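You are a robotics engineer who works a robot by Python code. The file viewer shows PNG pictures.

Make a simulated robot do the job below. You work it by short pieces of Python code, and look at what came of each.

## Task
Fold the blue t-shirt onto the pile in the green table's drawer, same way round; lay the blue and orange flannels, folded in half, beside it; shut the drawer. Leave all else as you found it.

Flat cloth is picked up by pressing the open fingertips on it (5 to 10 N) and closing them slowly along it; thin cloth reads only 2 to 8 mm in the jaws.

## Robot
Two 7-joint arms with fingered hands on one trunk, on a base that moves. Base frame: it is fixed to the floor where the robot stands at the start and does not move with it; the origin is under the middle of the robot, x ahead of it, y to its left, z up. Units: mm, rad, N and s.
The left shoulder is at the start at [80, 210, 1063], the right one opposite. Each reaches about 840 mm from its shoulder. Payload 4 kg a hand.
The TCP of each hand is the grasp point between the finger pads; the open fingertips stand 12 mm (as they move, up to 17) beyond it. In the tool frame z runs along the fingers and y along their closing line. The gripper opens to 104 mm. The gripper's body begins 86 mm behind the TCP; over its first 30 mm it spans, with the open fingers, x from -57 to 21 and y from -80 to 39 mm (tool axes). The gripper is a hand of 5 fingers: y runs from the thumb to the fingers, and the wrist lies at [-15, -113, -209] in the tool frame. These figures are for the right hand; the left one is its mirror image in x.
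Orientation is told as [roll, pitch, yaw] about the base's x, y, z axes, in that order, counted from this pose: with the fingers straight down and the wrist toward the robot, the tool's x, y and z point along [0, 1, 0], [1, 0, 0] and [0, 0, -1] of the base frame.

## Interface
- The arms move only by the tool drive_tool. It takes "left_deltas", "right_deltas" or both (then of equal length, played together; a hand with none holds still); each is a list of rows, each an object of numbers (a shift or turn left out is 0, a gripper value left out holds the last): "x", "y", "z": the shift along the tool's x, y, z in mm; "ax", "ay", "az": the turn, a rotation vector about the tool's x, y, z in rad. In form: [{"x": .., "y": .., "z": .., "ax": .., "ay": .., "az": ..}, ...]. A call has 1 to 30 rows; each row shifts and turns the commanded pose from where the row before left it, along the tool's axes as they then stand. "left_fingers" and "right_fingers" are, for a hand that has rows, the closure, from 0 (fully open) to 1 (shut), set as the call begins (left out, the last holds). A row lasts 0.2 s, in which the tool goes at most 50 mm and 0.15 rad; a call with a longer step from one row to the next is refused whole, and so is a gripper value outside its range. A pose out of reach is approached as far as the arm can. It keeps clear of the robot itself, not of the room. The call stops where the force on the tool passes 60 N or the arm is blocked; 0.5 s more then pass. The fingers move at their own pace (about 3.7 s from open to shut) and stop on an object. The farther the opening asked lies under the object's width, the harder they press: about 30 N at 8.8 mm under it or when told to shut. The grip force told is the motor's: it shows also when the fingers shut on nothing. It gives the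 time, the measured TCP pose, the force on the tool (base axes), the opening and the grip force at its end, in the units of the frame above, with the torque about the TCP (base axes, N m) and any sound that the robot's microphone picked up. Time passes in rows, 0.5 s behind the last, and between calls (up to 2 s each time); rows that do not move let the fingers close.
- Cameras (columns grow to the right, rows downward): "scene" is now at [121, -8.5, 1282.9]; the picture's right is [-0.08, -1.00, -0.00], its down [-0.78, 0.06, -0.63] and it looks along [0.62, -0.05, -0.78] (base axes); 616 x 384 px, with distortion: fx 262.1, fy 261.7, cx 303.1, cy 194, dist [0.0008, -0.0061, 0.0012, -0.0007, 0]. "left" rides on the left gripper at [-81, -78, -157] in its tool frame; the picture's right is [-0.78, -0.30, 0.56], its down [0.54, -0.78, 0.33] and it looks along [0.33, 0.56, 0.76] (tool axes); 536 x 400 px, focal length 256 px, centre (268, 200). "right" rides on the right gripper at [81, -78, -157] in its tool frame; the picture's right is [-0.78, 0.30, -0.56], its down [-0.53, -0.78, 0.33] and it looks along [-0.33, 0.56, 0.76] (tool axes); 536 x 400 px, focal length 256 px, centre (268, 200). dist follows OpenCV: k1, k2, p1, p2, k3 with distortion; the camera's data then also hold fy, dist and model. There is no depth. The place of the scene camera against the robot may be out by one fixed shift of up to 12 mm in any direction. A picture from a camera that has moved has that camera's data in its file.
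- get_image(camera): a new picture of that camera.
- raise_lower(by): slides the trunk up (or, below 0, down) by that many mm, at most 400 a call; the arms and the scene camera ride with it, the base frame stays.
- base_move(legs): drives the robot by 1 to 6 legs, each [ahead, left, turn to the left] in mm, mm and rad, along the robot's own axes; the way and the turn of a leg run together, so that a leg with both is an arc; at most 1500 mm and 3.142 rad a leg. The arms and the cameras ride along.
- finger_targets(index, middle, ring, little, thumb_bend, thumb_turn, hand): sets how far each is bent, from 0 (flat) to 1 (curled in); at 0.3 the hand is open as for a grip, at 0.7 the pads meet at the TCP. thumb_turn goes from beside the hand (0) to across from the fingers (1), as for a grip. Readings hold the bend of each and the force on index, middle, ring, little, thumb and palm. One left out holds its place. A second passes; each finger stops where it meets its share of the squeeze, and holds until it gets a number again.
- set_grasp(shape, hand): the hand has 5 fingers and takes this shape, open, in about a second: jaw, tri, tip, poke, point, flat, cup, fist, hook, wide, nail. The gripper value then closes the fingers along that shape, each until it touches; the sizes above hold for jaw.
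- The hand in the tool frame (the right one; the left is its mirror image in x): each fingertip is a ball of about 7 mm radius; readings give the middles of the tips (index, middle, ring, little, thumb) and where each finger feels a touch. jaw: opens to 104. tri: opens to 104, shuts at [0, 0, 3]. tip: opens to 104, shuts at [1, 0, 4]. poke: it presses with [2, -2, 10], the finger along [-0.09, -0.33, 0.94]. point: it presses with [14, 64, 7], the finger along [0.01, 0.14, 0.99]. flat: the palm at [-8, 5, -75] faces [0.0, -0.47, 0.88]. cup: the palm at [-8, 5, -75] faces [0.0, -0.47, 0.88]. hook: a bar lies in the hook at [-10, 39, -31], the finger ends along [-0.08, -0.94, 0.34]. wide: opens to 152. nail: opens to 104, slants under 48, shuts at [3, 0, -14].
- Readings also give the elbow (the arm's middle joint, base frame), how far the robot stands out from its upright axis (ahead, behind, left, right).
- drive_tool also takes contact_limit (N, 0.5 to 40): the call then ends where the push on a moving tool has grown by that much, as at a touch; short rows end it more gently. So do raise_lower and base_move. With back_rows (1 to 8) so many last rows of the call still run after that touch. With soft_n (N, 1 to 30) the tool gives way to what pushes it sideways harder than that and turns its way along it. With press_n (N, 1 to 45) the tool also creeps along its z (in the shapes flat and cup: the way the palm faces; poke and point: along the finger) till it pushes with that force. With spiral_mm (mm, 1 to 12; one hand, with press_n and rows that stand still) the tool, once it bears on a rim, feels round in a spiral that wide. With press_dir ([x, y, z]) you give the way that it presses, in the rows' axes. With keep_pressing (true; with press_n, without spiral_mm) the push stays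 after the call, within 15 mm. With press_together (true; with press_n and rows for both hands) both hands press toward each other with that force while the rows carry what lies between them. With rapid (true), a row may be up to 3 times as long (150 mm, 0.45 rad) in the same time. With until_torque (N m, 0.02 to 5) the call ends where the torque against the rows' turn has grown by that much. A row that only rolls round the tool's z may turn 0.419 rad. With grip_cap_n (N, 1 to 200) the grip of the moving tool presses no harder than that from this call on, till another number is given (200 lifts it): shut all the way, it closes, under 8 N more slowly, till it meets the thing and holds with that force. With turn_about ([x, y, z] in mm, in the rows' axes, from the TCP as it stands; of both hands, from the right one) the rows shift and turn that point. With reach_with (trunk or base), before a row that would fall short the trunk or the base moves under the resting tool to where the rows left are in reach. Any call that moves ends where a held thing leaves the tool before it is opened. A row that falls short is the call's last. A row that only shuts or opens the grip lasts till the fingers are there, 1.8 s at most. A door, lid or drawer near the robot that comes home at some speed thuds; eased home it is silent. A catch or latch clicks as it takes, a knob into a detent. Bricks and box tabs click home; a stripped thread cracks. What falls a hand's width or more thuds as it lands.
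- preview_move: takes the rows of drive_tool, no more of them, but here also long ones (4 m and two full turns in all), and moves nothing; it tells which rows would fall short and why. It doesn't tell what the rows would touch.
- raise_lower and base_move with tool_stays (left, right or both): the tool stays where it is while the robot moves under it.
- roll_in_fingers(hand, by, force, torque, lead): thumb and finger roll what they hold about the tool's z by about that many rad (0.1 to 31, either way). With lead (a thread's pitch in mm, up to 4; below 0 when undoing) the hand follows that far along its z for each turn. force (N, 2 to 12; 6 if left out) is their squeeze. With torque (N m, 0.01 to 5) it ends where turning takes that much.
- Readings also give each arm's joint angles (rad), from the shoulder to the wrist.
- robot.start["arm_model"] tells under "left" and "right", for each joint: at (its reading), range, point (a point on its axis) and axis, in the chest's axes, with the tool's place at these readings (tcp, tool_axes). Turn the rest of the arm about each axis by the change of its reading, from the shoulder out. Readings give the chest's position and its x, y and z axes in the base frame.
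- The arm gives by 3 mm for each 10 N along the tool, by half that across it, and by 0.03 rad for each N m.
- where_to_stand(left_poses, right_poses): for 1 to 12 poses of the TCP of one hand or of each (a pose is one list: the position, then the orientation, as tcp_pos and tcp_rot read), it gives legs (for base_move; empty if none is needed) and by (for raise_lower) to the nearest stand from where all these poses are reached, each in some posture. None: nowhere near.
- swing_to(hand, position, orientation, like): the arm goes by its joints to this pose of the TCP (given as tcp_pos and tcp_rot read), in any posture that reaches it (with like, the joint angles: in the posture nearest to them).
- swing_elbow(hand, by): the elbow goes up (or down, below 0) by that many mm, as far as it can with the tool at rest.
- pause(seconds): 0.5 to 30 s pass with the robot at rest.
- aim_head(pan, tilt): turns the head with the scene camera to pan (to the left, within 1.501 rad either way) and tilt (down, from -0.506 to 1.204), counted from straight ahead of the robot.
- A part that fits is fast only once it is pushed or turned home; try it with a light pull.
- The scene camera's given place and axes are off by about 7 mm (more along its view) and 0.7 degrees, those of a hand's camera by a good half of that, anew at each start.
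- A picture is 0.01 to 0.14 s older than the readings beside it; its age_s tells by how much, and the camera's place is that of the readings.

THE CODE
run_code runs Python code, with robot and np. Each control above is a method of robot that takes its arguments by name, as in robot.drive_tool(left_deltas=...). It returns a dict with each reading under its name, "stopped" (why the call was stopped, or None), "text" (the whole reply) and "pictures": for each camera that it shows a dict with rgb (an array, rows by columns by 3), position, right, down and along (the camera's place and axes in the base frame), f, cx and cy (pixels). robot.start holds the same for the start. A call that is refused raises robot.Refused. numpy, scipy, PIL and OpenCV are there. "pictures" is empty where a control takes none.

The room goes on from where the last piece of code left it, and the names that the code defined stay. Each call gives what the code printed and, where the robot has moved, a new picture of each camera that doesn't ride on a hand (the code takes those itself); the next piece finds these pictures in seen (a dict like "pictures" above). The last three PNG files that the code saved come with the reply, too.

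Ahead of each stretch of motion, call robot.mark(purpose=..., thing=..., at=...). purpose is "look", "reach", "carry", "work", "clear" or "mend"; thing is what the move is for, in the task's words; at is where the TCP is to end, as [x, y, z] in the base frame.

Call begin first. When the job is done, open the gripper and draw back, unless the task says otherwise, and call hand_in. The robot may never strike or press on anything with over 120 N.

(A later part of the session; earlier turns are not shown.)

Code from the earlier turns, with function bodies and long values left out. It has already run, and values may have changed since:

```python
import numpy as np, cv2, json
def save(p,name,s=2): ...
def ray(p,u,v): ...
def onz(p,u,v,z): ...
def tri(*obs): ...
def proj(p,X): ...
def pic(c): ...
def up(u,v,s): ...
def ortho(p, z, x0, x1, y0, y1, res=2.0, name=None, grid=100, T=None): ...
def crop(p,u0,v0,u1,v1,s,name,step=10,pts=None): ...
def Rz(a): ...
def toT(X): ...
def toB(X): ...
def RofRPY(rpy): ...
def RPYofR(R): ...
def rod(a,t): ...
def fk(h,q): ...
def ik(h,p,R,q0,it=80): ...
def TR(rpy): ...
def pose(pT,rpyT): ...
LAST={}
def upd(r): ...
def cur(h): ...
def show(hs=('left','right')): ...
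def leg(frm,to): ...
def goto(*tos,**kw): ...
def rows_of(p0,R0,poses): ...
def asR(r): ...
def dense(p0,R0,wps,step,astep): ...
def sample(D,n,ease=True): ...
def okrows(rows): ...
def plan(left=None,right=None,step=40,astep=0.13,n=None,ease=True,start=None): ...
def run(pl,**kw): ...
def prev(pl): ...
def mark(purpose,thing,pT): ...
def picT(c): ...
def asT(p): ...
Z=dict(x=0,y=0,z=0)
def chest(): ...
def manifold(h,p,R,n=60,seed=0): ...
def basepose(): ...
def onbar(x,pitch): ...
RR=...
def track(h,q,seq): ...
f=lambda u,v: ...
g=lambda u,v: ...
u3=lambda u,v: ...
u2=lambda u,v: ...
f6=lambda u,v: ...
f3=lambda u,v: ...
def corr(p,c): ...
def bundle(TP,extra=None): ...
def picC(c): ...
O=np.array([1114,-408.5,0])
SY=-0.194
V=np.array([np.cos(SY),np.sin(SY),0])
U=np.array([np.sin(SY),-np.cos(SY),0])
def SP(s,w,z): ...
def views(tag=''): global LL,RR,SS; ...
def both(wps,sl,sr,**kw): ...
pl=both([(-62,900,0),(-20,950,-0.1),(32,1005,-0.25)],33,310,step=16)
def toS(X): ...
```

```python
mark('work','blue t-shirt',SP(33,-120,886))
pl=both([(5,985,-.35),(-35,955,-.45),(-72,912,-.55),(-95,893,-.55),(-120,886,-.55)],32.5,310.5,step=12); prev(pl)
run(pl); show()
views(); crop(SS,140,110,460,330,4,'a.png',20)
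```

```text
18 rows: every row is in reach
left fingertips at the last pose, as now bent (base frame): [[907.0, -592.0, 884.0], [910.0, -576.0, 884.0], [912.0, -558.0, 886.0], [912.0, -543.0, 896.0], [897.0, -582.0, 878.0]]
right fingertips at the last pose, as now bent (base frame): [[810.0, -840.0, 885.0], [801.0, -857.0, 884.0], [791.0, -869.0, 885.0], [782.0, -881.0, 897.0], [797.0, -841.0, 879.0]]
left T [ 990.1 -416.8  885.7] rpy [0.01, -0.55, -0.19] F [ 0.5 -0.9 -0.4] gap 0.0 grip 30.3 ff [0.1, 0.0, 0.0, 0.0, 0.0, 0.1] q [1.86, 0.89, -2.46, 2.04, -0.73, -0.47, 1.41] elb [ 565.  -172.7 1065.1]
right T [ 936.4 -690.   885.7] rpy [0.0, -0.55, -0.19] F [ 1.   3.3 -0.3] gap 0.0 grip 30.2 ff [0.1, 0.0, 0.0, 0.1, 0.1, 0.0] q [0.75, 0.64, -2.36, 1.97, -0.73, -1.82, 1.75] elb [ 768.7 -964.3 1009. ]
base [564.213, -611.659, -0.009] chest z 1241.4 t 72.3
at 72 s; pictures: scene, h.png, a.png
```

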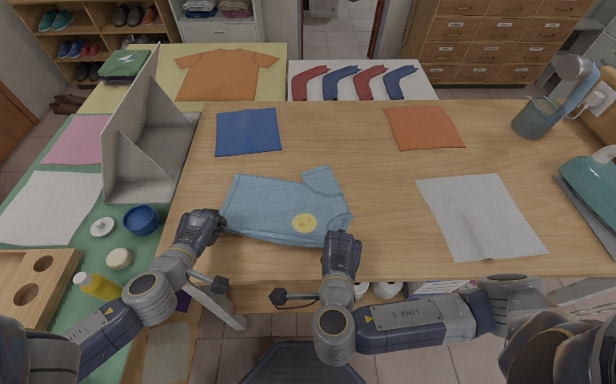

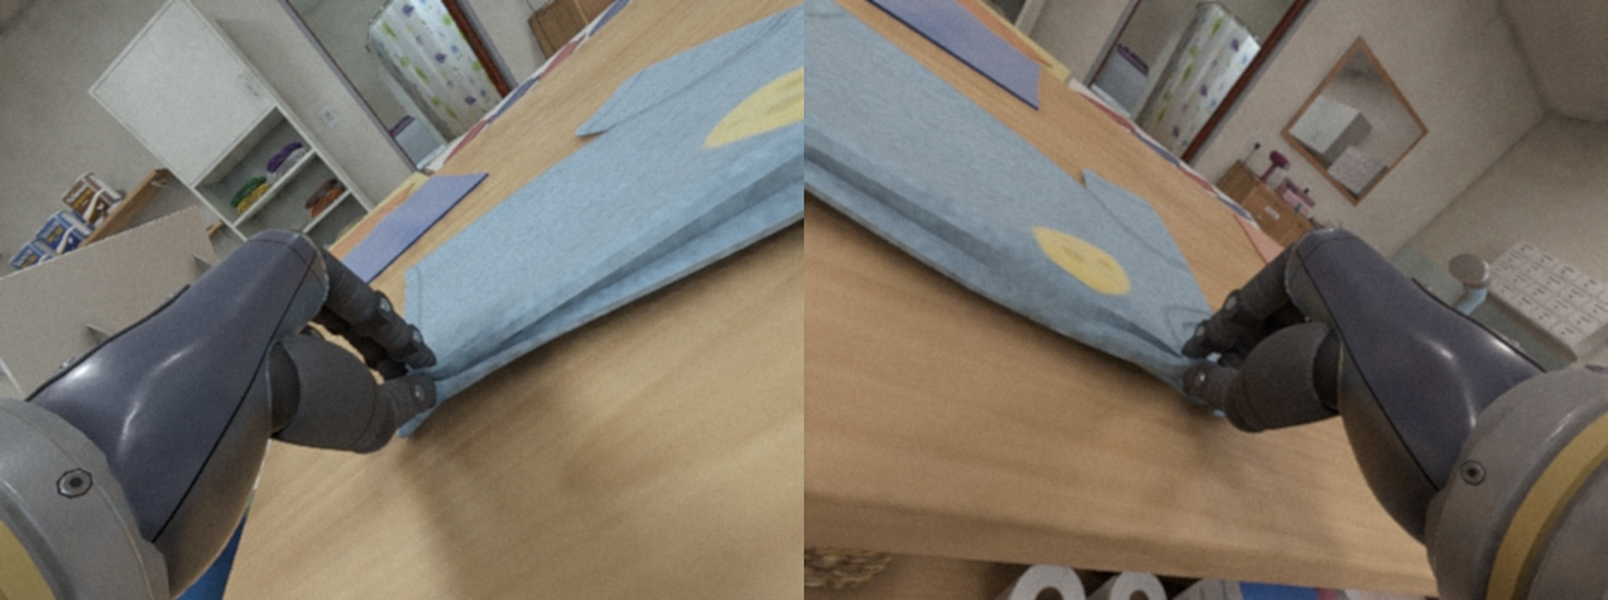

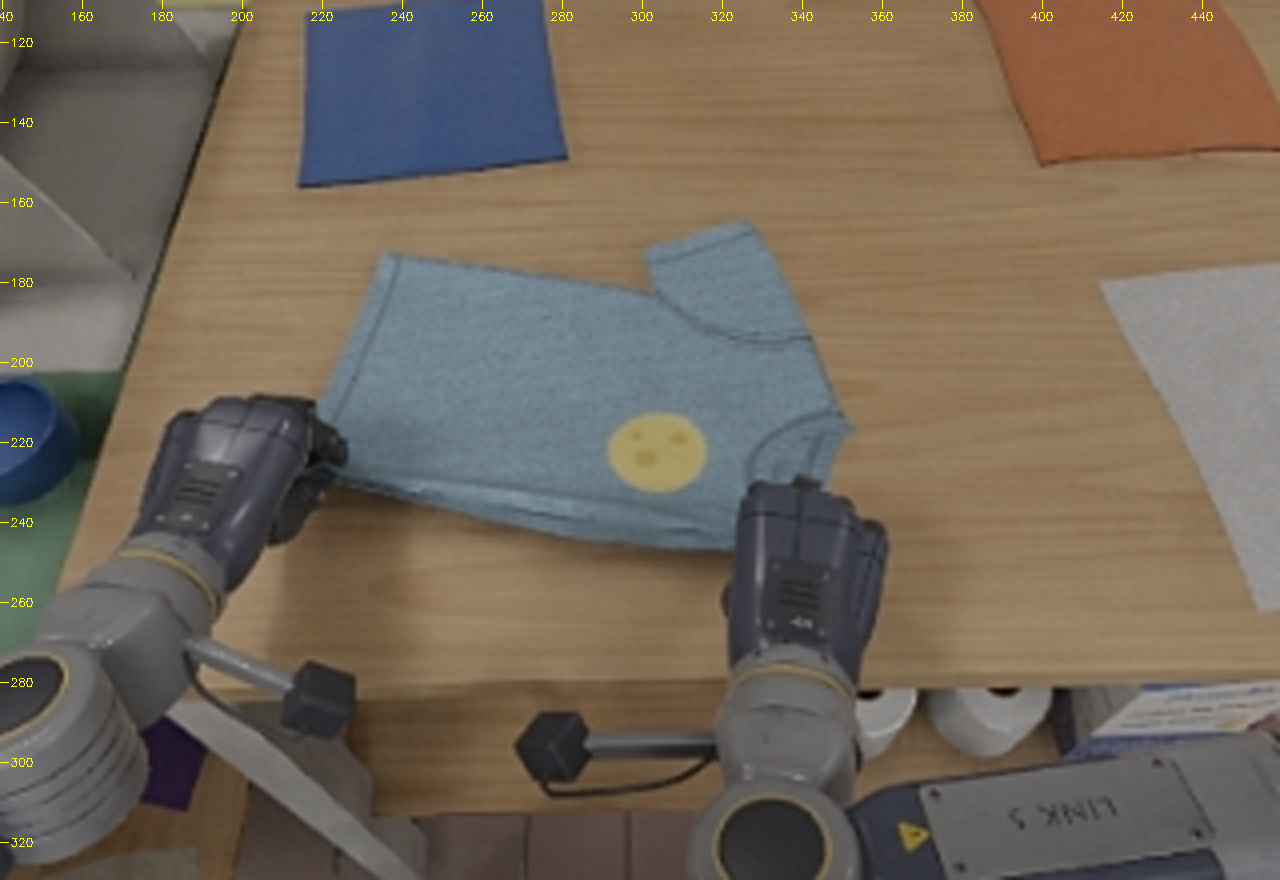

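```python
mark('clear','blue t-shirt',SP(33,-70,950))
upd(robot.drive_tool(left_deltas=[Z],right_deltas=[Z],left_fingers=0.74,right_fingers=0.74)); show()
pl=both([(-138,902,-.52),(-140,930,-.4),(-70,960,0)],32.5,310.5,step=20,astep=.1); prev(pl)
run(pl,left_fingers=0.56,right_fingers=0.56); show()
views(); crop(SS,140,110,460,330,4,'a.png',20)
def orthoS(p,z,name,s0=-60,s1=420,w0=-260,w1=200,res=0.5): 
    # up=+w, right=+s ; top labels are -s
    return ortho(p,z,w0,w1,-s1,-s0,res,name,50,T=(O[0],O[1],SY))
orthoS(SS,864,'b.png');
```

```text
left T [ 990.4 -416.3  885.8] rpy [0.01, -0.55, -0.19] F [ 0.5  0.4 -0.5] gap 28.6 grip 0.1 ff [0.0, 0.0, 0.1, 0.1, 0.0, 0.0] q [1.86, 0.89, -2.46, 2.04, -0.73, -0.47, 1.4] elb [ 565.  -172.7 1065.1]
right T [ 936.6 -690.5  885.8] rpy [0.0, -0.55, -0.19] F [ 1.2  1.9 -0.4] gap 29.6 grip 0.0 ff [0.0, 0.0, 0.1, 0.0, 0.0, 0.0] q [0.75, 0.64, -2.36, 1.97, -0.73, -1.82, 1.75] elb [ 768.7 -964.3 1009. ]
base [564.231, -611.758, -0.009] chest z 1241.5 t 73.6
8 rows: every row is in reach
left fingertips at the last pose, as now bent (base frame): [[966.0, -616.0, 956.0], [972.0, -600.0, 956.0], [978.0, -584.0, 960.0], [985.0, -571.0, 972.0], [928.0, -595.0, 957.0]]
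right fingertips at the last pose, as now bent (base frame): [[870.0, -863.0, 956.0], [863.0, -879.0, 956.0], [858.0, -894.0, 960.0], [854.0, -910.0, 972.0], [827.0, -853.0, 957.0]]
left T [1039.5 -427.6  960.1] rpy [-0.0, -0.0, -0.19] F [-0.   1.4  0.3] gap 44.8 grip 0.1 ff [0.1, 0.0, 0.1, 0.1, 0.0, 0.0] q [0.98, 1.71, -1.97, 1.99, 0.87, -0.78, 1.21] elb [ 797.5 -149.7 1293. ]
right T [ 985.6 -699.4  960.2] rpy [-0.0, 0.0, -0.19] F [0.1 1.4 0.5] gap 45.4 grip 0.1 ff [0.0, 0.0, 0.0, 0.0, 0.0, 0.0] q [0.48, 0.62, -1.26, 2.07, 0.05, -1.9, 1.03] elb [ 781.1 -919.4  994. ]
base [565.76, -611.79, -0.009] chest z 1242.2 t 75.7
at 76 s; pictures: scene, h.png, a.png, b.png
```

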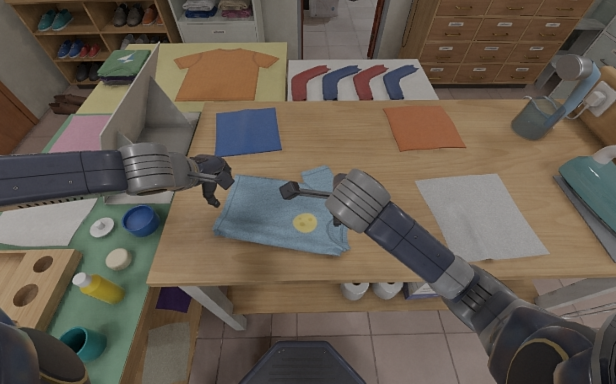

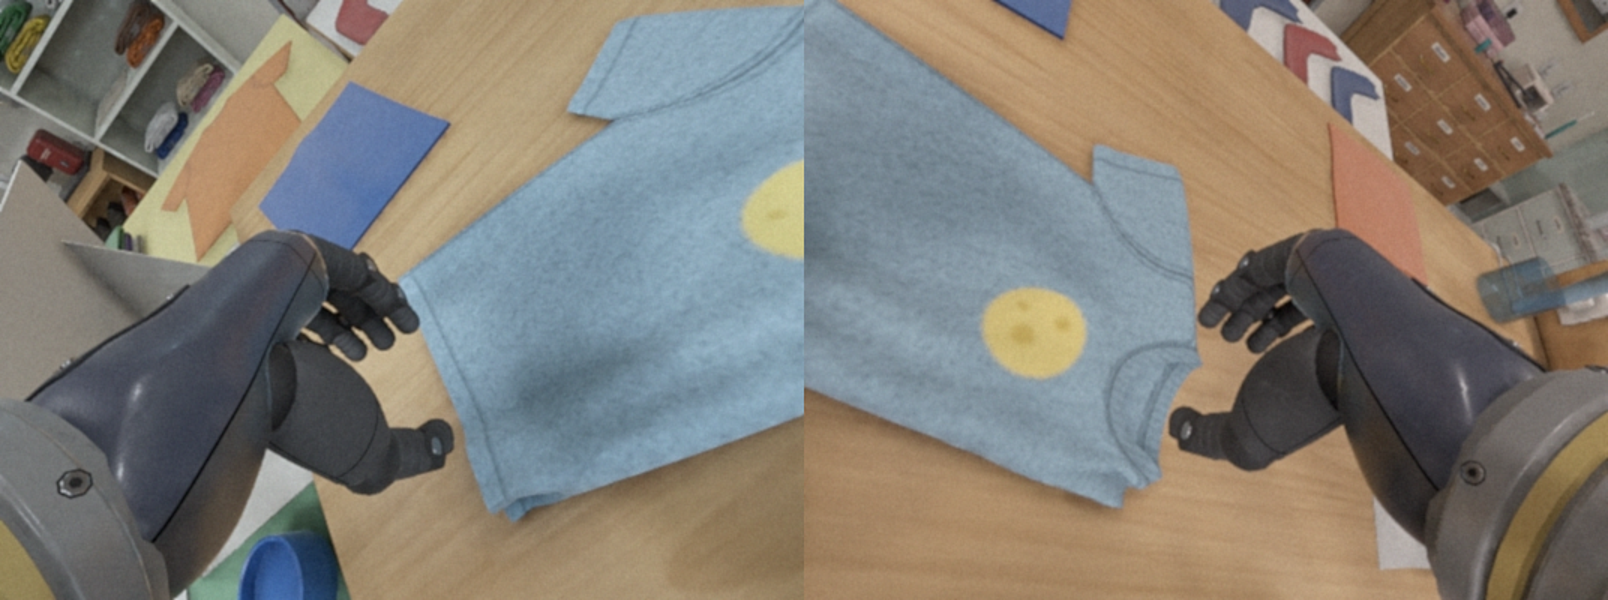

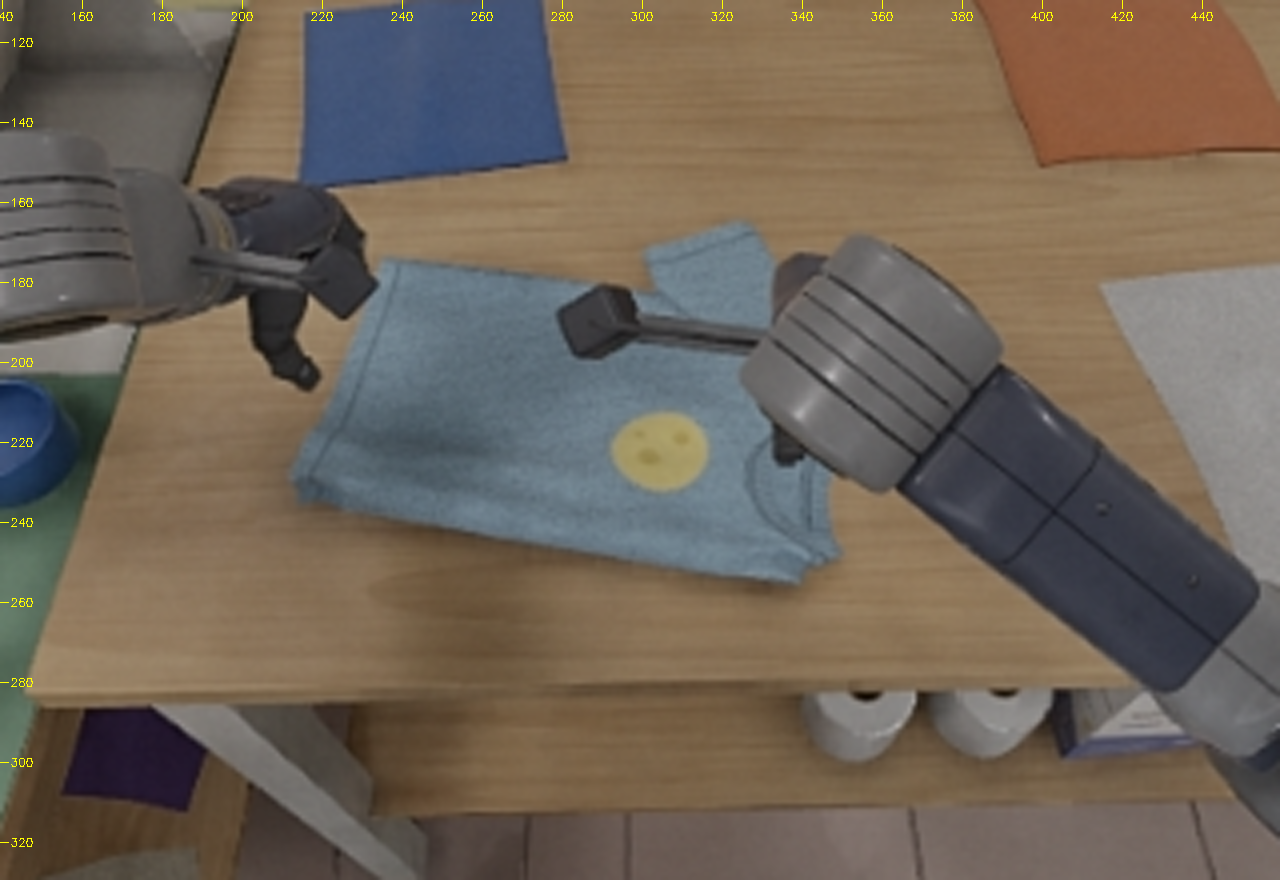

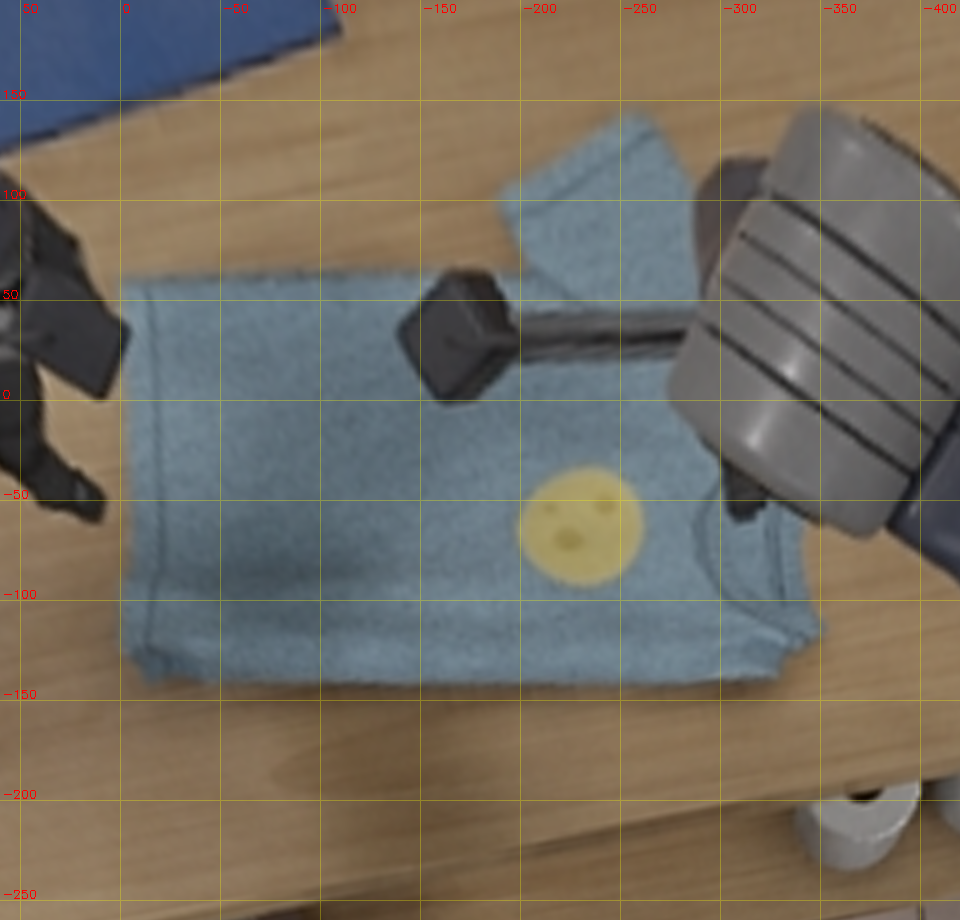

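```python
up2=[(-26,905,.1),(-55,945,.2),(-100,977,.3),(-130,985,.35)]
dn2=[(-95,978,.42),(-60,955,.5),(-36,920,.55),(-24,896,.55),(-13,887,.55)]
pl=both([(0,900,0),(-19,874,0)]+up2+dn2,36,308,step=30); prev(pl)
```

```text
16 rows: every row is in reach
left fingertips at the last pose, as now bent (base frame): [[1020.0, -640.0, 868.0], [1026.0, -624.0, 868.0], [1035.0, -609.0, 871.0], [1047.0, -599.0, 880.0], [974.0, -616.0, 900.0]]
right fingertips at the last pose, as now bent (base frame): [[926.0, -883.0, 868.0], [920.0, -898.0, 868.0], [916.0, -914.0, 871.0], [917.0, -932.0, 881.0], [876.0, -870.0, 900.0]]
at 76 s; pictures: scene
```

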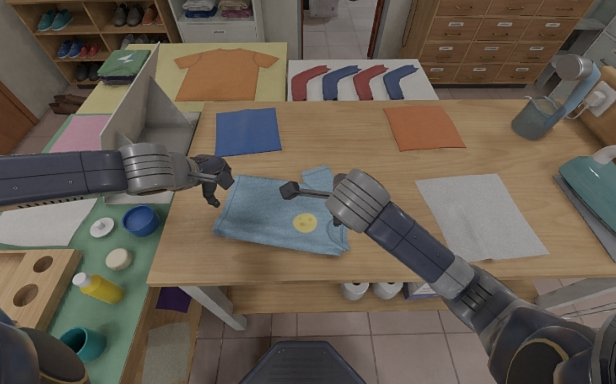

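```python
mark('reach','blue t-shirt',SP(36,0,874))
run(both([(-10,915,0),(1,886,0)],36,307,step=22))
rows=[dict(z=7),dict(z=3)]+[Z]*3
upd(robot.drive_tool(left_deltas=rows,right_deltas=rows,press_n=7)); show()
rows=[dict(y=-2.4)]*8+[Z]
upd(robot.drive_tool(left_deltas=rows,right_deltas=rows,left_fingers=1,right_fingers=1,press_n=7)); show(); print(LAST['left_fingertips'],LAST['right_fingertips'])
print(toS(cur('left')[0]),toS(cur('right')[0]))
views(); orthoS(SS,864,'b.png');
```

```text
left T [1108.4 -444.   872.5] rpy [0.0, -0.01, -0.2] F [-1.5  2.   8.4] gap 45.3 grip 0.0 ff [0.0, 0.0, 0.0, 0.0, 0.0, 0.0] q [0.76, 1.46, -2.07, 1.61, 0.74, -0.69, 1.18] elb [ 850.5 -184.9 1219. ]
right T [1055.3 -710.4  873.3] rpy [0.0, -0.0, -0.19] F [0.8 1.6 8. ] gap 44.6 grip 0.1 ff [0.1, 0.0, 0.0, 0.0, 0.0, 0.0] q [0.57, 0.56, -1.3, 1.73, 0.01, -1.49, 0.99] elb [ 759.6 -924.3  985. ]
base [563.756, -611.944, -0.009] chest z 1241.8 t 78.8
left T [1089.8 -441.1  873.3] rpy [0.0, -0.01, -0.2] F [ 1.  -0.4 10.8] gap 0.0 grip 0.0 ff [0.0, 0.1, 0.0, 0.0, 0.0, 0.0] q [0.82, 1.45, -2.07, 1.68, 0.68, -0.71, 1.2] elb [ 838.6 -174.9 1216. ]
right T [1037.1 -706.   873.7] rpy [-0.0, -0.0, -0.19] F [1.8 1.3 8.1] gap 0.0 grip 30.5 ff [0.0, 0.0, 0.1, 0.0, 0.0, 0.0] q [0.6, 0.51, -1.34, 1.78, -0.04, -1.52, 0.99] elb [ 746.7 -920.5  978. ]
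base [564.15, -611.874, -0.009] chest z 1241.8 t 81.1
[[-5.5, 7.5, 4.5], [11.2, 6.1, 5.1], [28.5, 0.3, -0.6], [41.6, 1.6, -11.8], [-0.2, -10.5, 4.1]] [[5.6, 3.5, 3.8], [-13.5, 3.4, 4.5], [-27.0, 0.2, -0.3], [-43.2, 2.1, -12.9], [0.0, -11.0, 4.1]]
[ 36.7 -17.5 873.3] [306.7 -18.1 873.7]
at 82 s; pictures: scene, h.png, b.png
```

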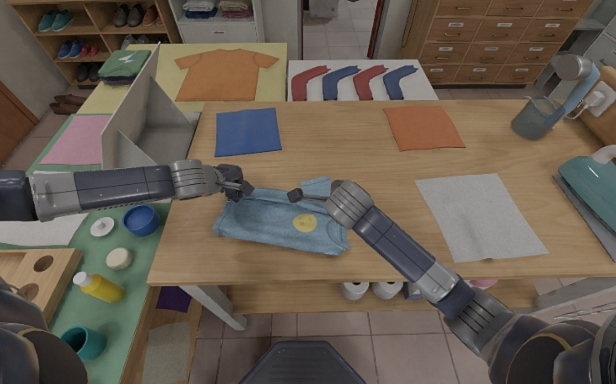

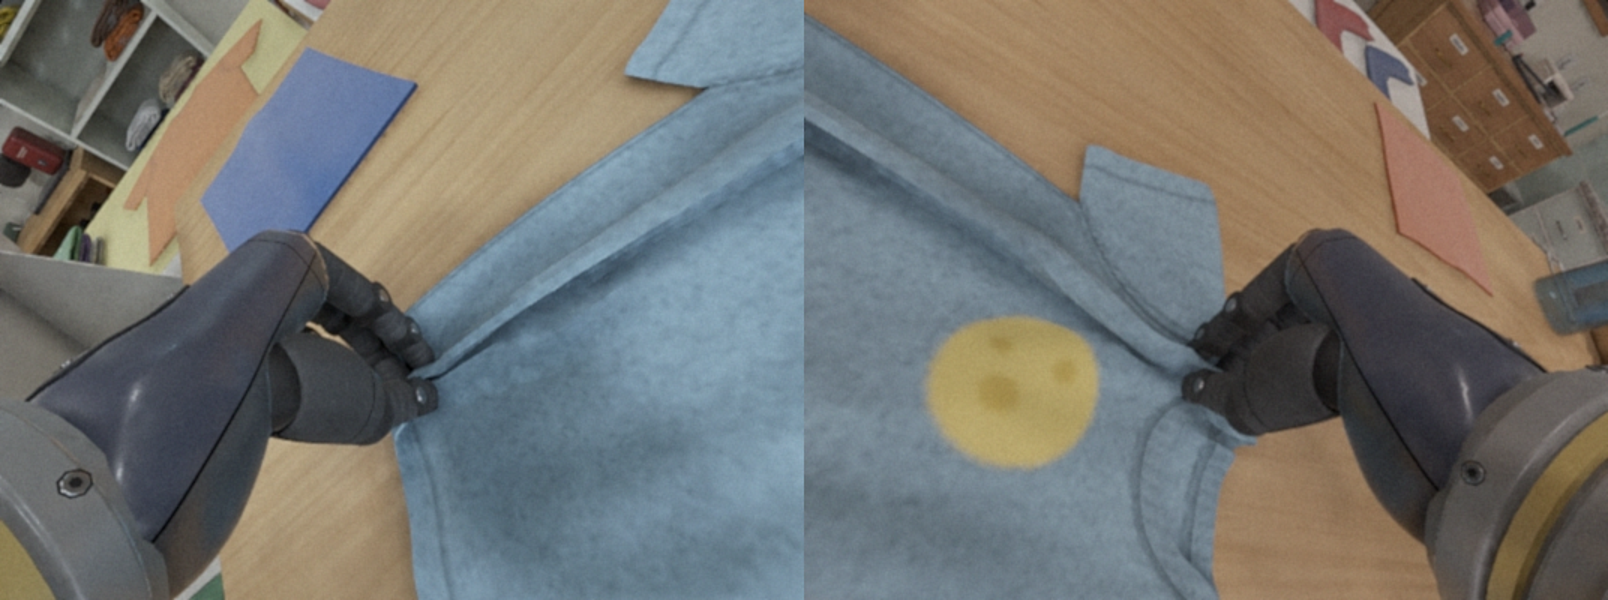

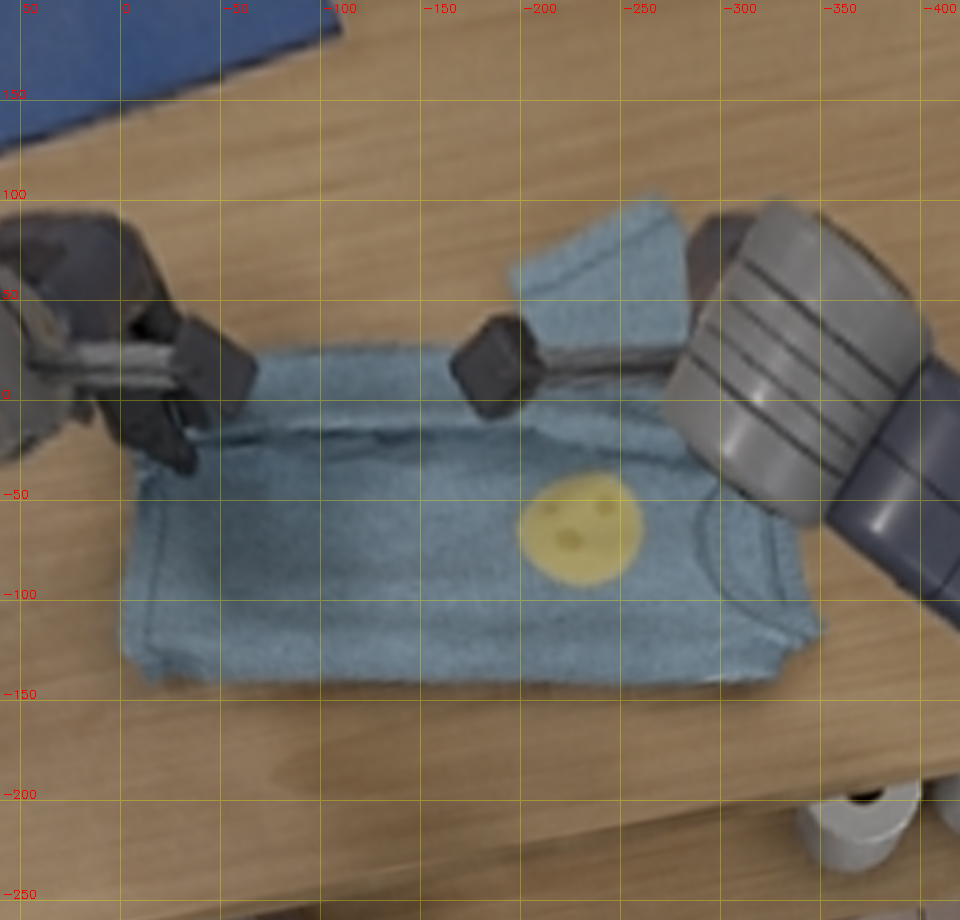

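```python
mark('work','blue t-shirt',SP(36,-128,985))
pl=both([(-19,878,0.0)]+up2[:-1]+[(-128,986,.35)],35,309,step=16)
run(pl,left_fingers=1,right_fingers=1); show()
views(); crop(SS,140,110,460,330,4,'a.png',20)
```

```text
left T [ 981.8 -417.4  982.6] rpy [-0.0, 0.36, -0.19] F [ 2.5  0.1 -0.8] gap 0.0 grip 29.5 ff [0.0, 0.0, 0.0, 0.0, 0.1, 0.0] q [0.98, 1.71, -1.76, 1.94, 1.42, -1.14, 0.83] elb [ 796.  -146.9 1287. ]
right T [ 929.2 -688.1  983.8] rpy [0.0, 0.35, -0.19] F [0.9 2.6 1.5] gap 0.0 grip 29.8 ff [0.0, 0.0, 0.0, 0.0, 0.0, 0.0] q [0.48, 1.0, -1.28, 2.04, 0.81, -2.01, 1.41] elb [ 851.  -958.8 1076. ]
base [565.644, -611.71, -0.009] chest z 1242.1 t 84.6
at 85 s; pictures: scene, h.png, a.png
```

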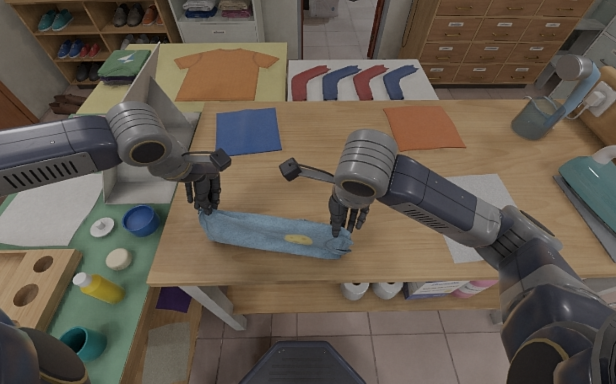

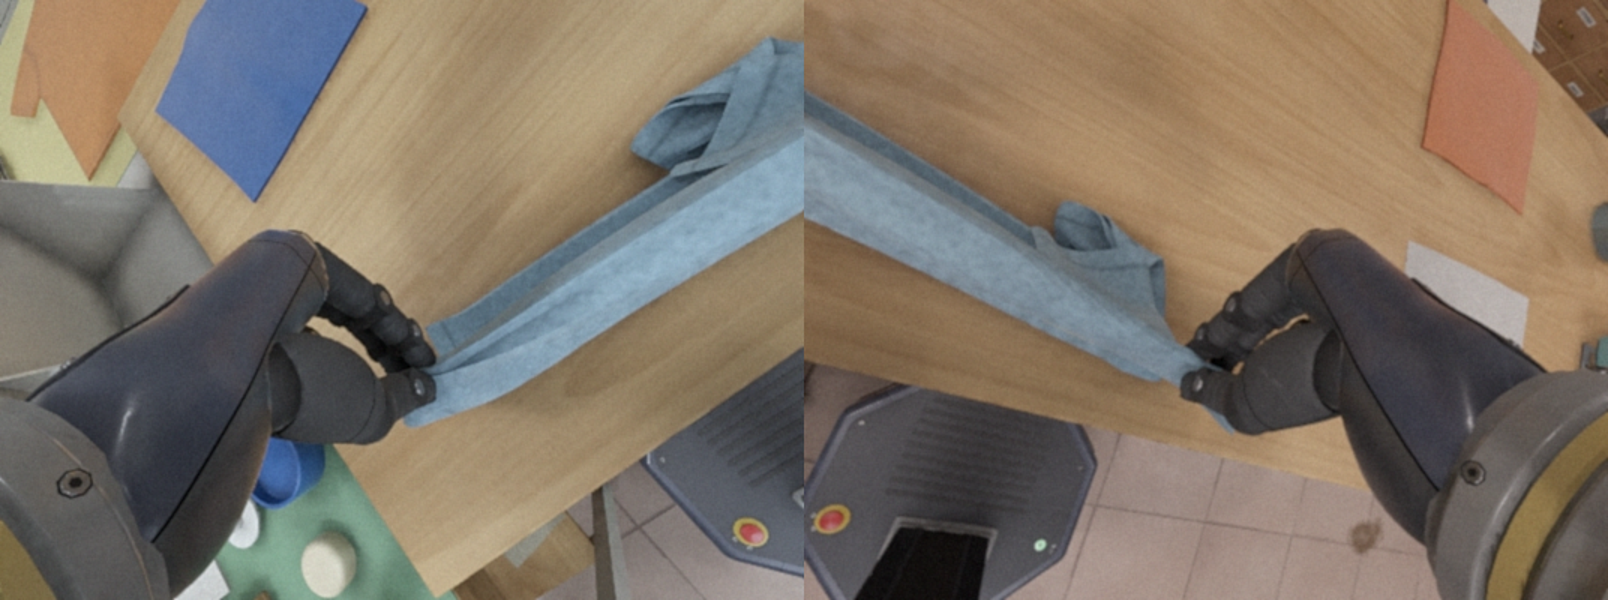

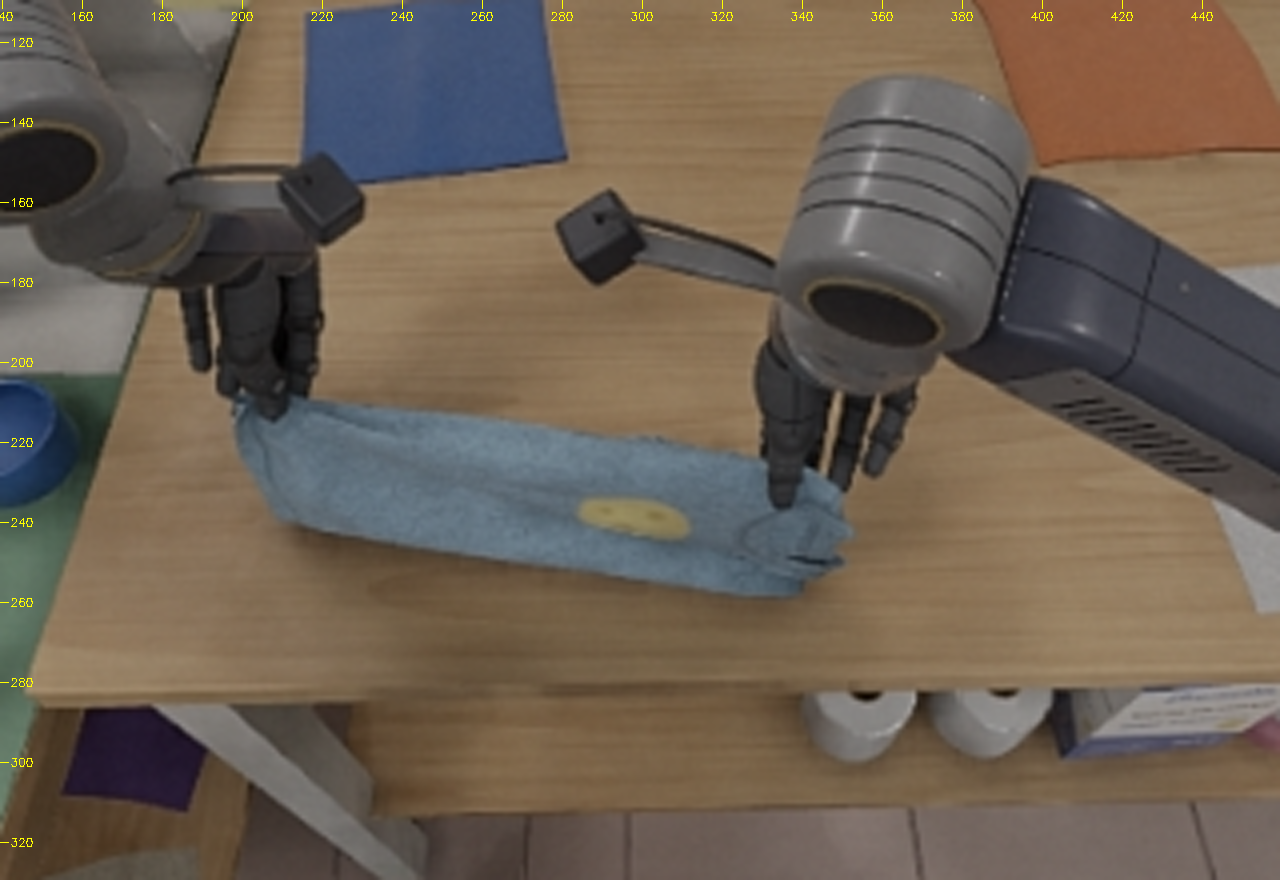

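```python
crop(LL,390,0,536,150,7,'a.png',10);crop(RR,130,110,290,260,7,'b.png',10)
```

```text
at 85 s; pictures: a.png, b.png
```

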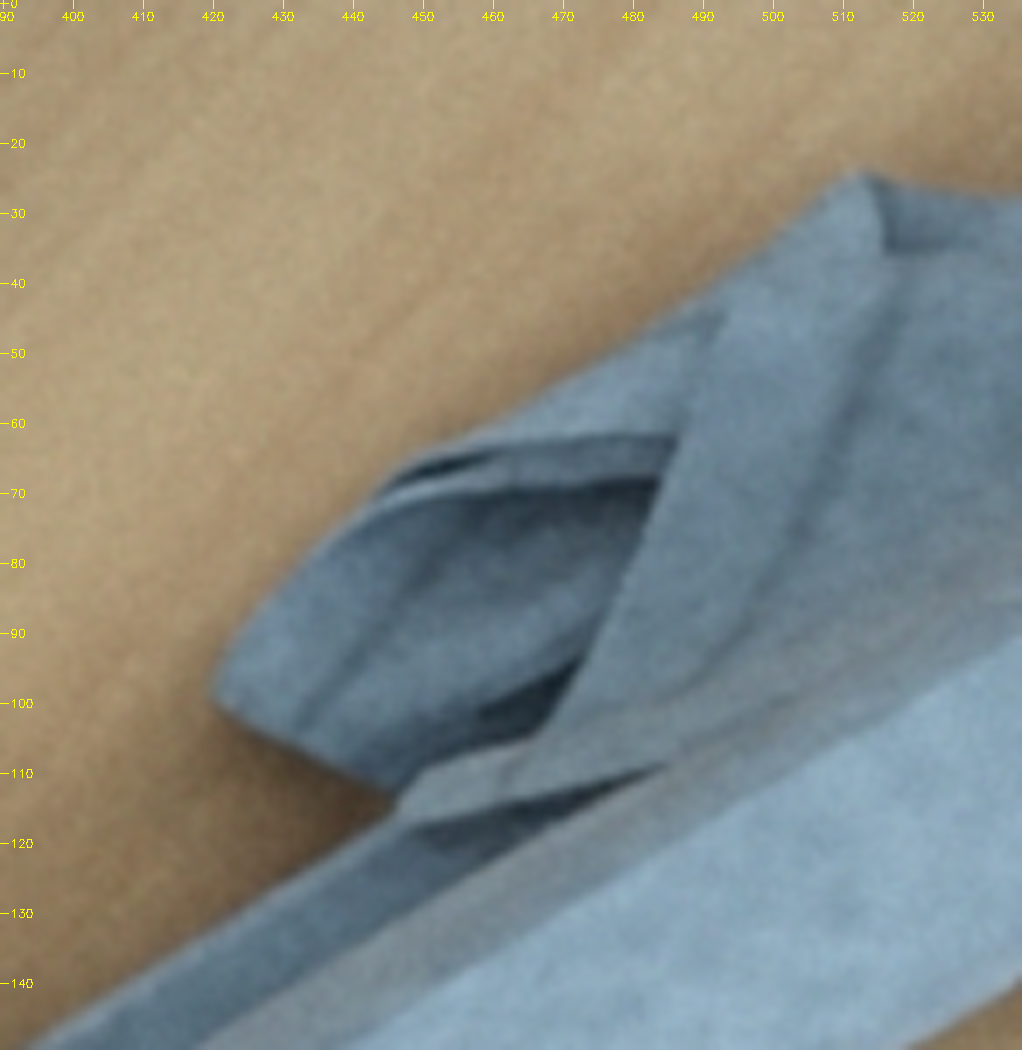

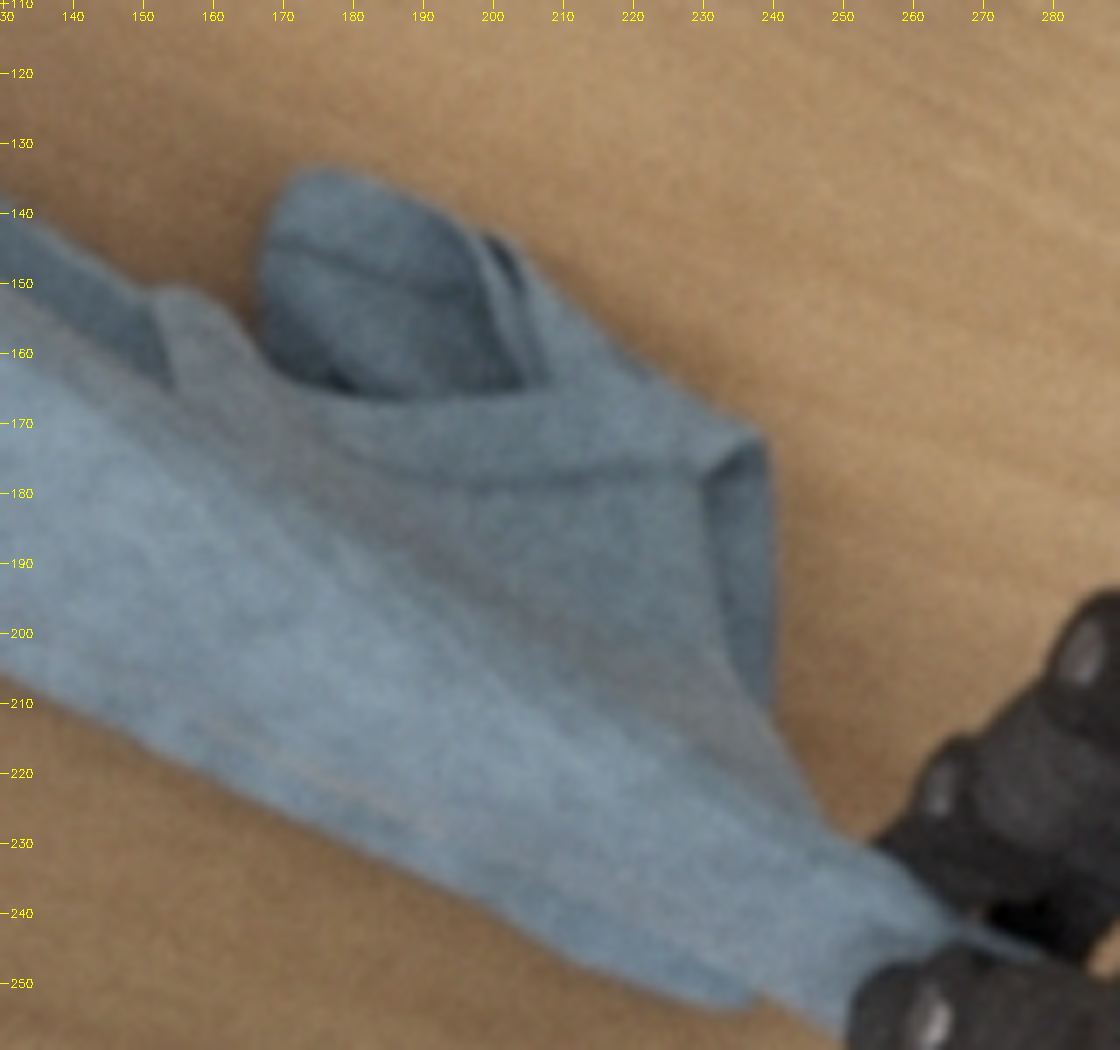

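```python
for nm,o in dict(tip2=[(LL,512,24.5),(RR,238.5,171.5)],corner2=[(LL,446.5,116),(RR,151,151)],corner1=[(LL,420,99),(RR,172,134)],slit=[(LL,450,66),(RR,201,145)],seamx=[(LL,516,35),(RR,230,178)]).items():
    X,e=tri(*o);print(nm,toS(X),e)
print('flap1 edge',toS(onz(LL,300,213,863)),toS(onz(LL,400,147,863)),toS(onz(RR,20,77,863)))
print('crease',toS(onz(SS,212,240,868)),toS(onz(SS,270,249,868)),toS(onz(SS,335,258,868)))
print(toS(cur('left')[0]),toS(cur('right')[0]))
```

```text
tip2 [280.2 -59.9 874.4] [0.7, 0.7]
corner2 [ 193.  -100.5  899. ] [0.6, 0.6]
corner1 [196.2 -65.3 865.1] [0.9, 0.9]
slit [228.  -59.1 875.3] [0.2, 0.2]
seamx [275.2 -71.7 877. ] [0.6, 0.6]
flap1 edge [ 28.5 -97.9 863. ] [156.2 -95.9 863. ] [  64.8 -100.3  863. ]
crease [  14.5 -156.2  868. ] [ 161.6 -153.7  868. ] [ 318.9 -148.2  868. ]
[  34.3 -128.   982.6] [ 310.  -127.4  983.8]
at 85 s; pictures: none, as the robot has not moved
```

```python
mark('work','blue t-shirt',SP(35,-15,888))
pl=both([(-92,977,.42),(-58,952,.5),(-38,918,.55),(-27,896,.55),(-14,888,.55)],34.5,309.5,step=12); prev(pl)
run(pl); show()
views(); crop(SS,140,110,460,330,4,'a.png',20);orthoS(SS,868,'b.png');
```

```text
15 rows: every row is in reach
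left fingertips at the last pose, as now bent (base frame): [[1000.0, -632.0, 880.0], [1005.0, -618.0, 881.0], [1009.0, -598.0, 888.0], [1022.0, -588.0, 896.0], [993.0, -623.0, 888.0]]
right fingertips at the last pose, as now bent (base frame): [[904.0, -874.0, 883.0], [897.0, -891.0, 882.0], [890.0, -905.0, 889.0], [892.0, -923.0, 897.0], [890.0, -875.0, 890.0]]
left T [1092.9 -439.8  887. ] rpy [0.0, 0.55, -0.19] F [ 1.5 -1.   0.3] gap 0.0 grip 29.9 ff [0.0, 0.0, 0.0, 0.0, 0.0, 0.0] q [0.54, 1.47, -1.86, 1.18, 1.53, -1.18, 0.49] elb [ 893.  -235.3 1216. ]
right T [1040.1 -709.4  888.2] rpy [0.0, 0.55, -0.19] F [0.7 1.2 2.6] gap 0.0 grip 29.9 ff [0.0, 0.0, 0.0, 0.0, 0.1, 0.0] q [0.48, 1.1, -1.43, 1.4, 1.0, -1.57, 1.06] elb [ 865.6 -966.4 1103. ]
base [566.653, -612.241, -0.009] chest z 1242.2 t 88.6
at 89 s; pictures: scene, h.png, a.png, b.png
```

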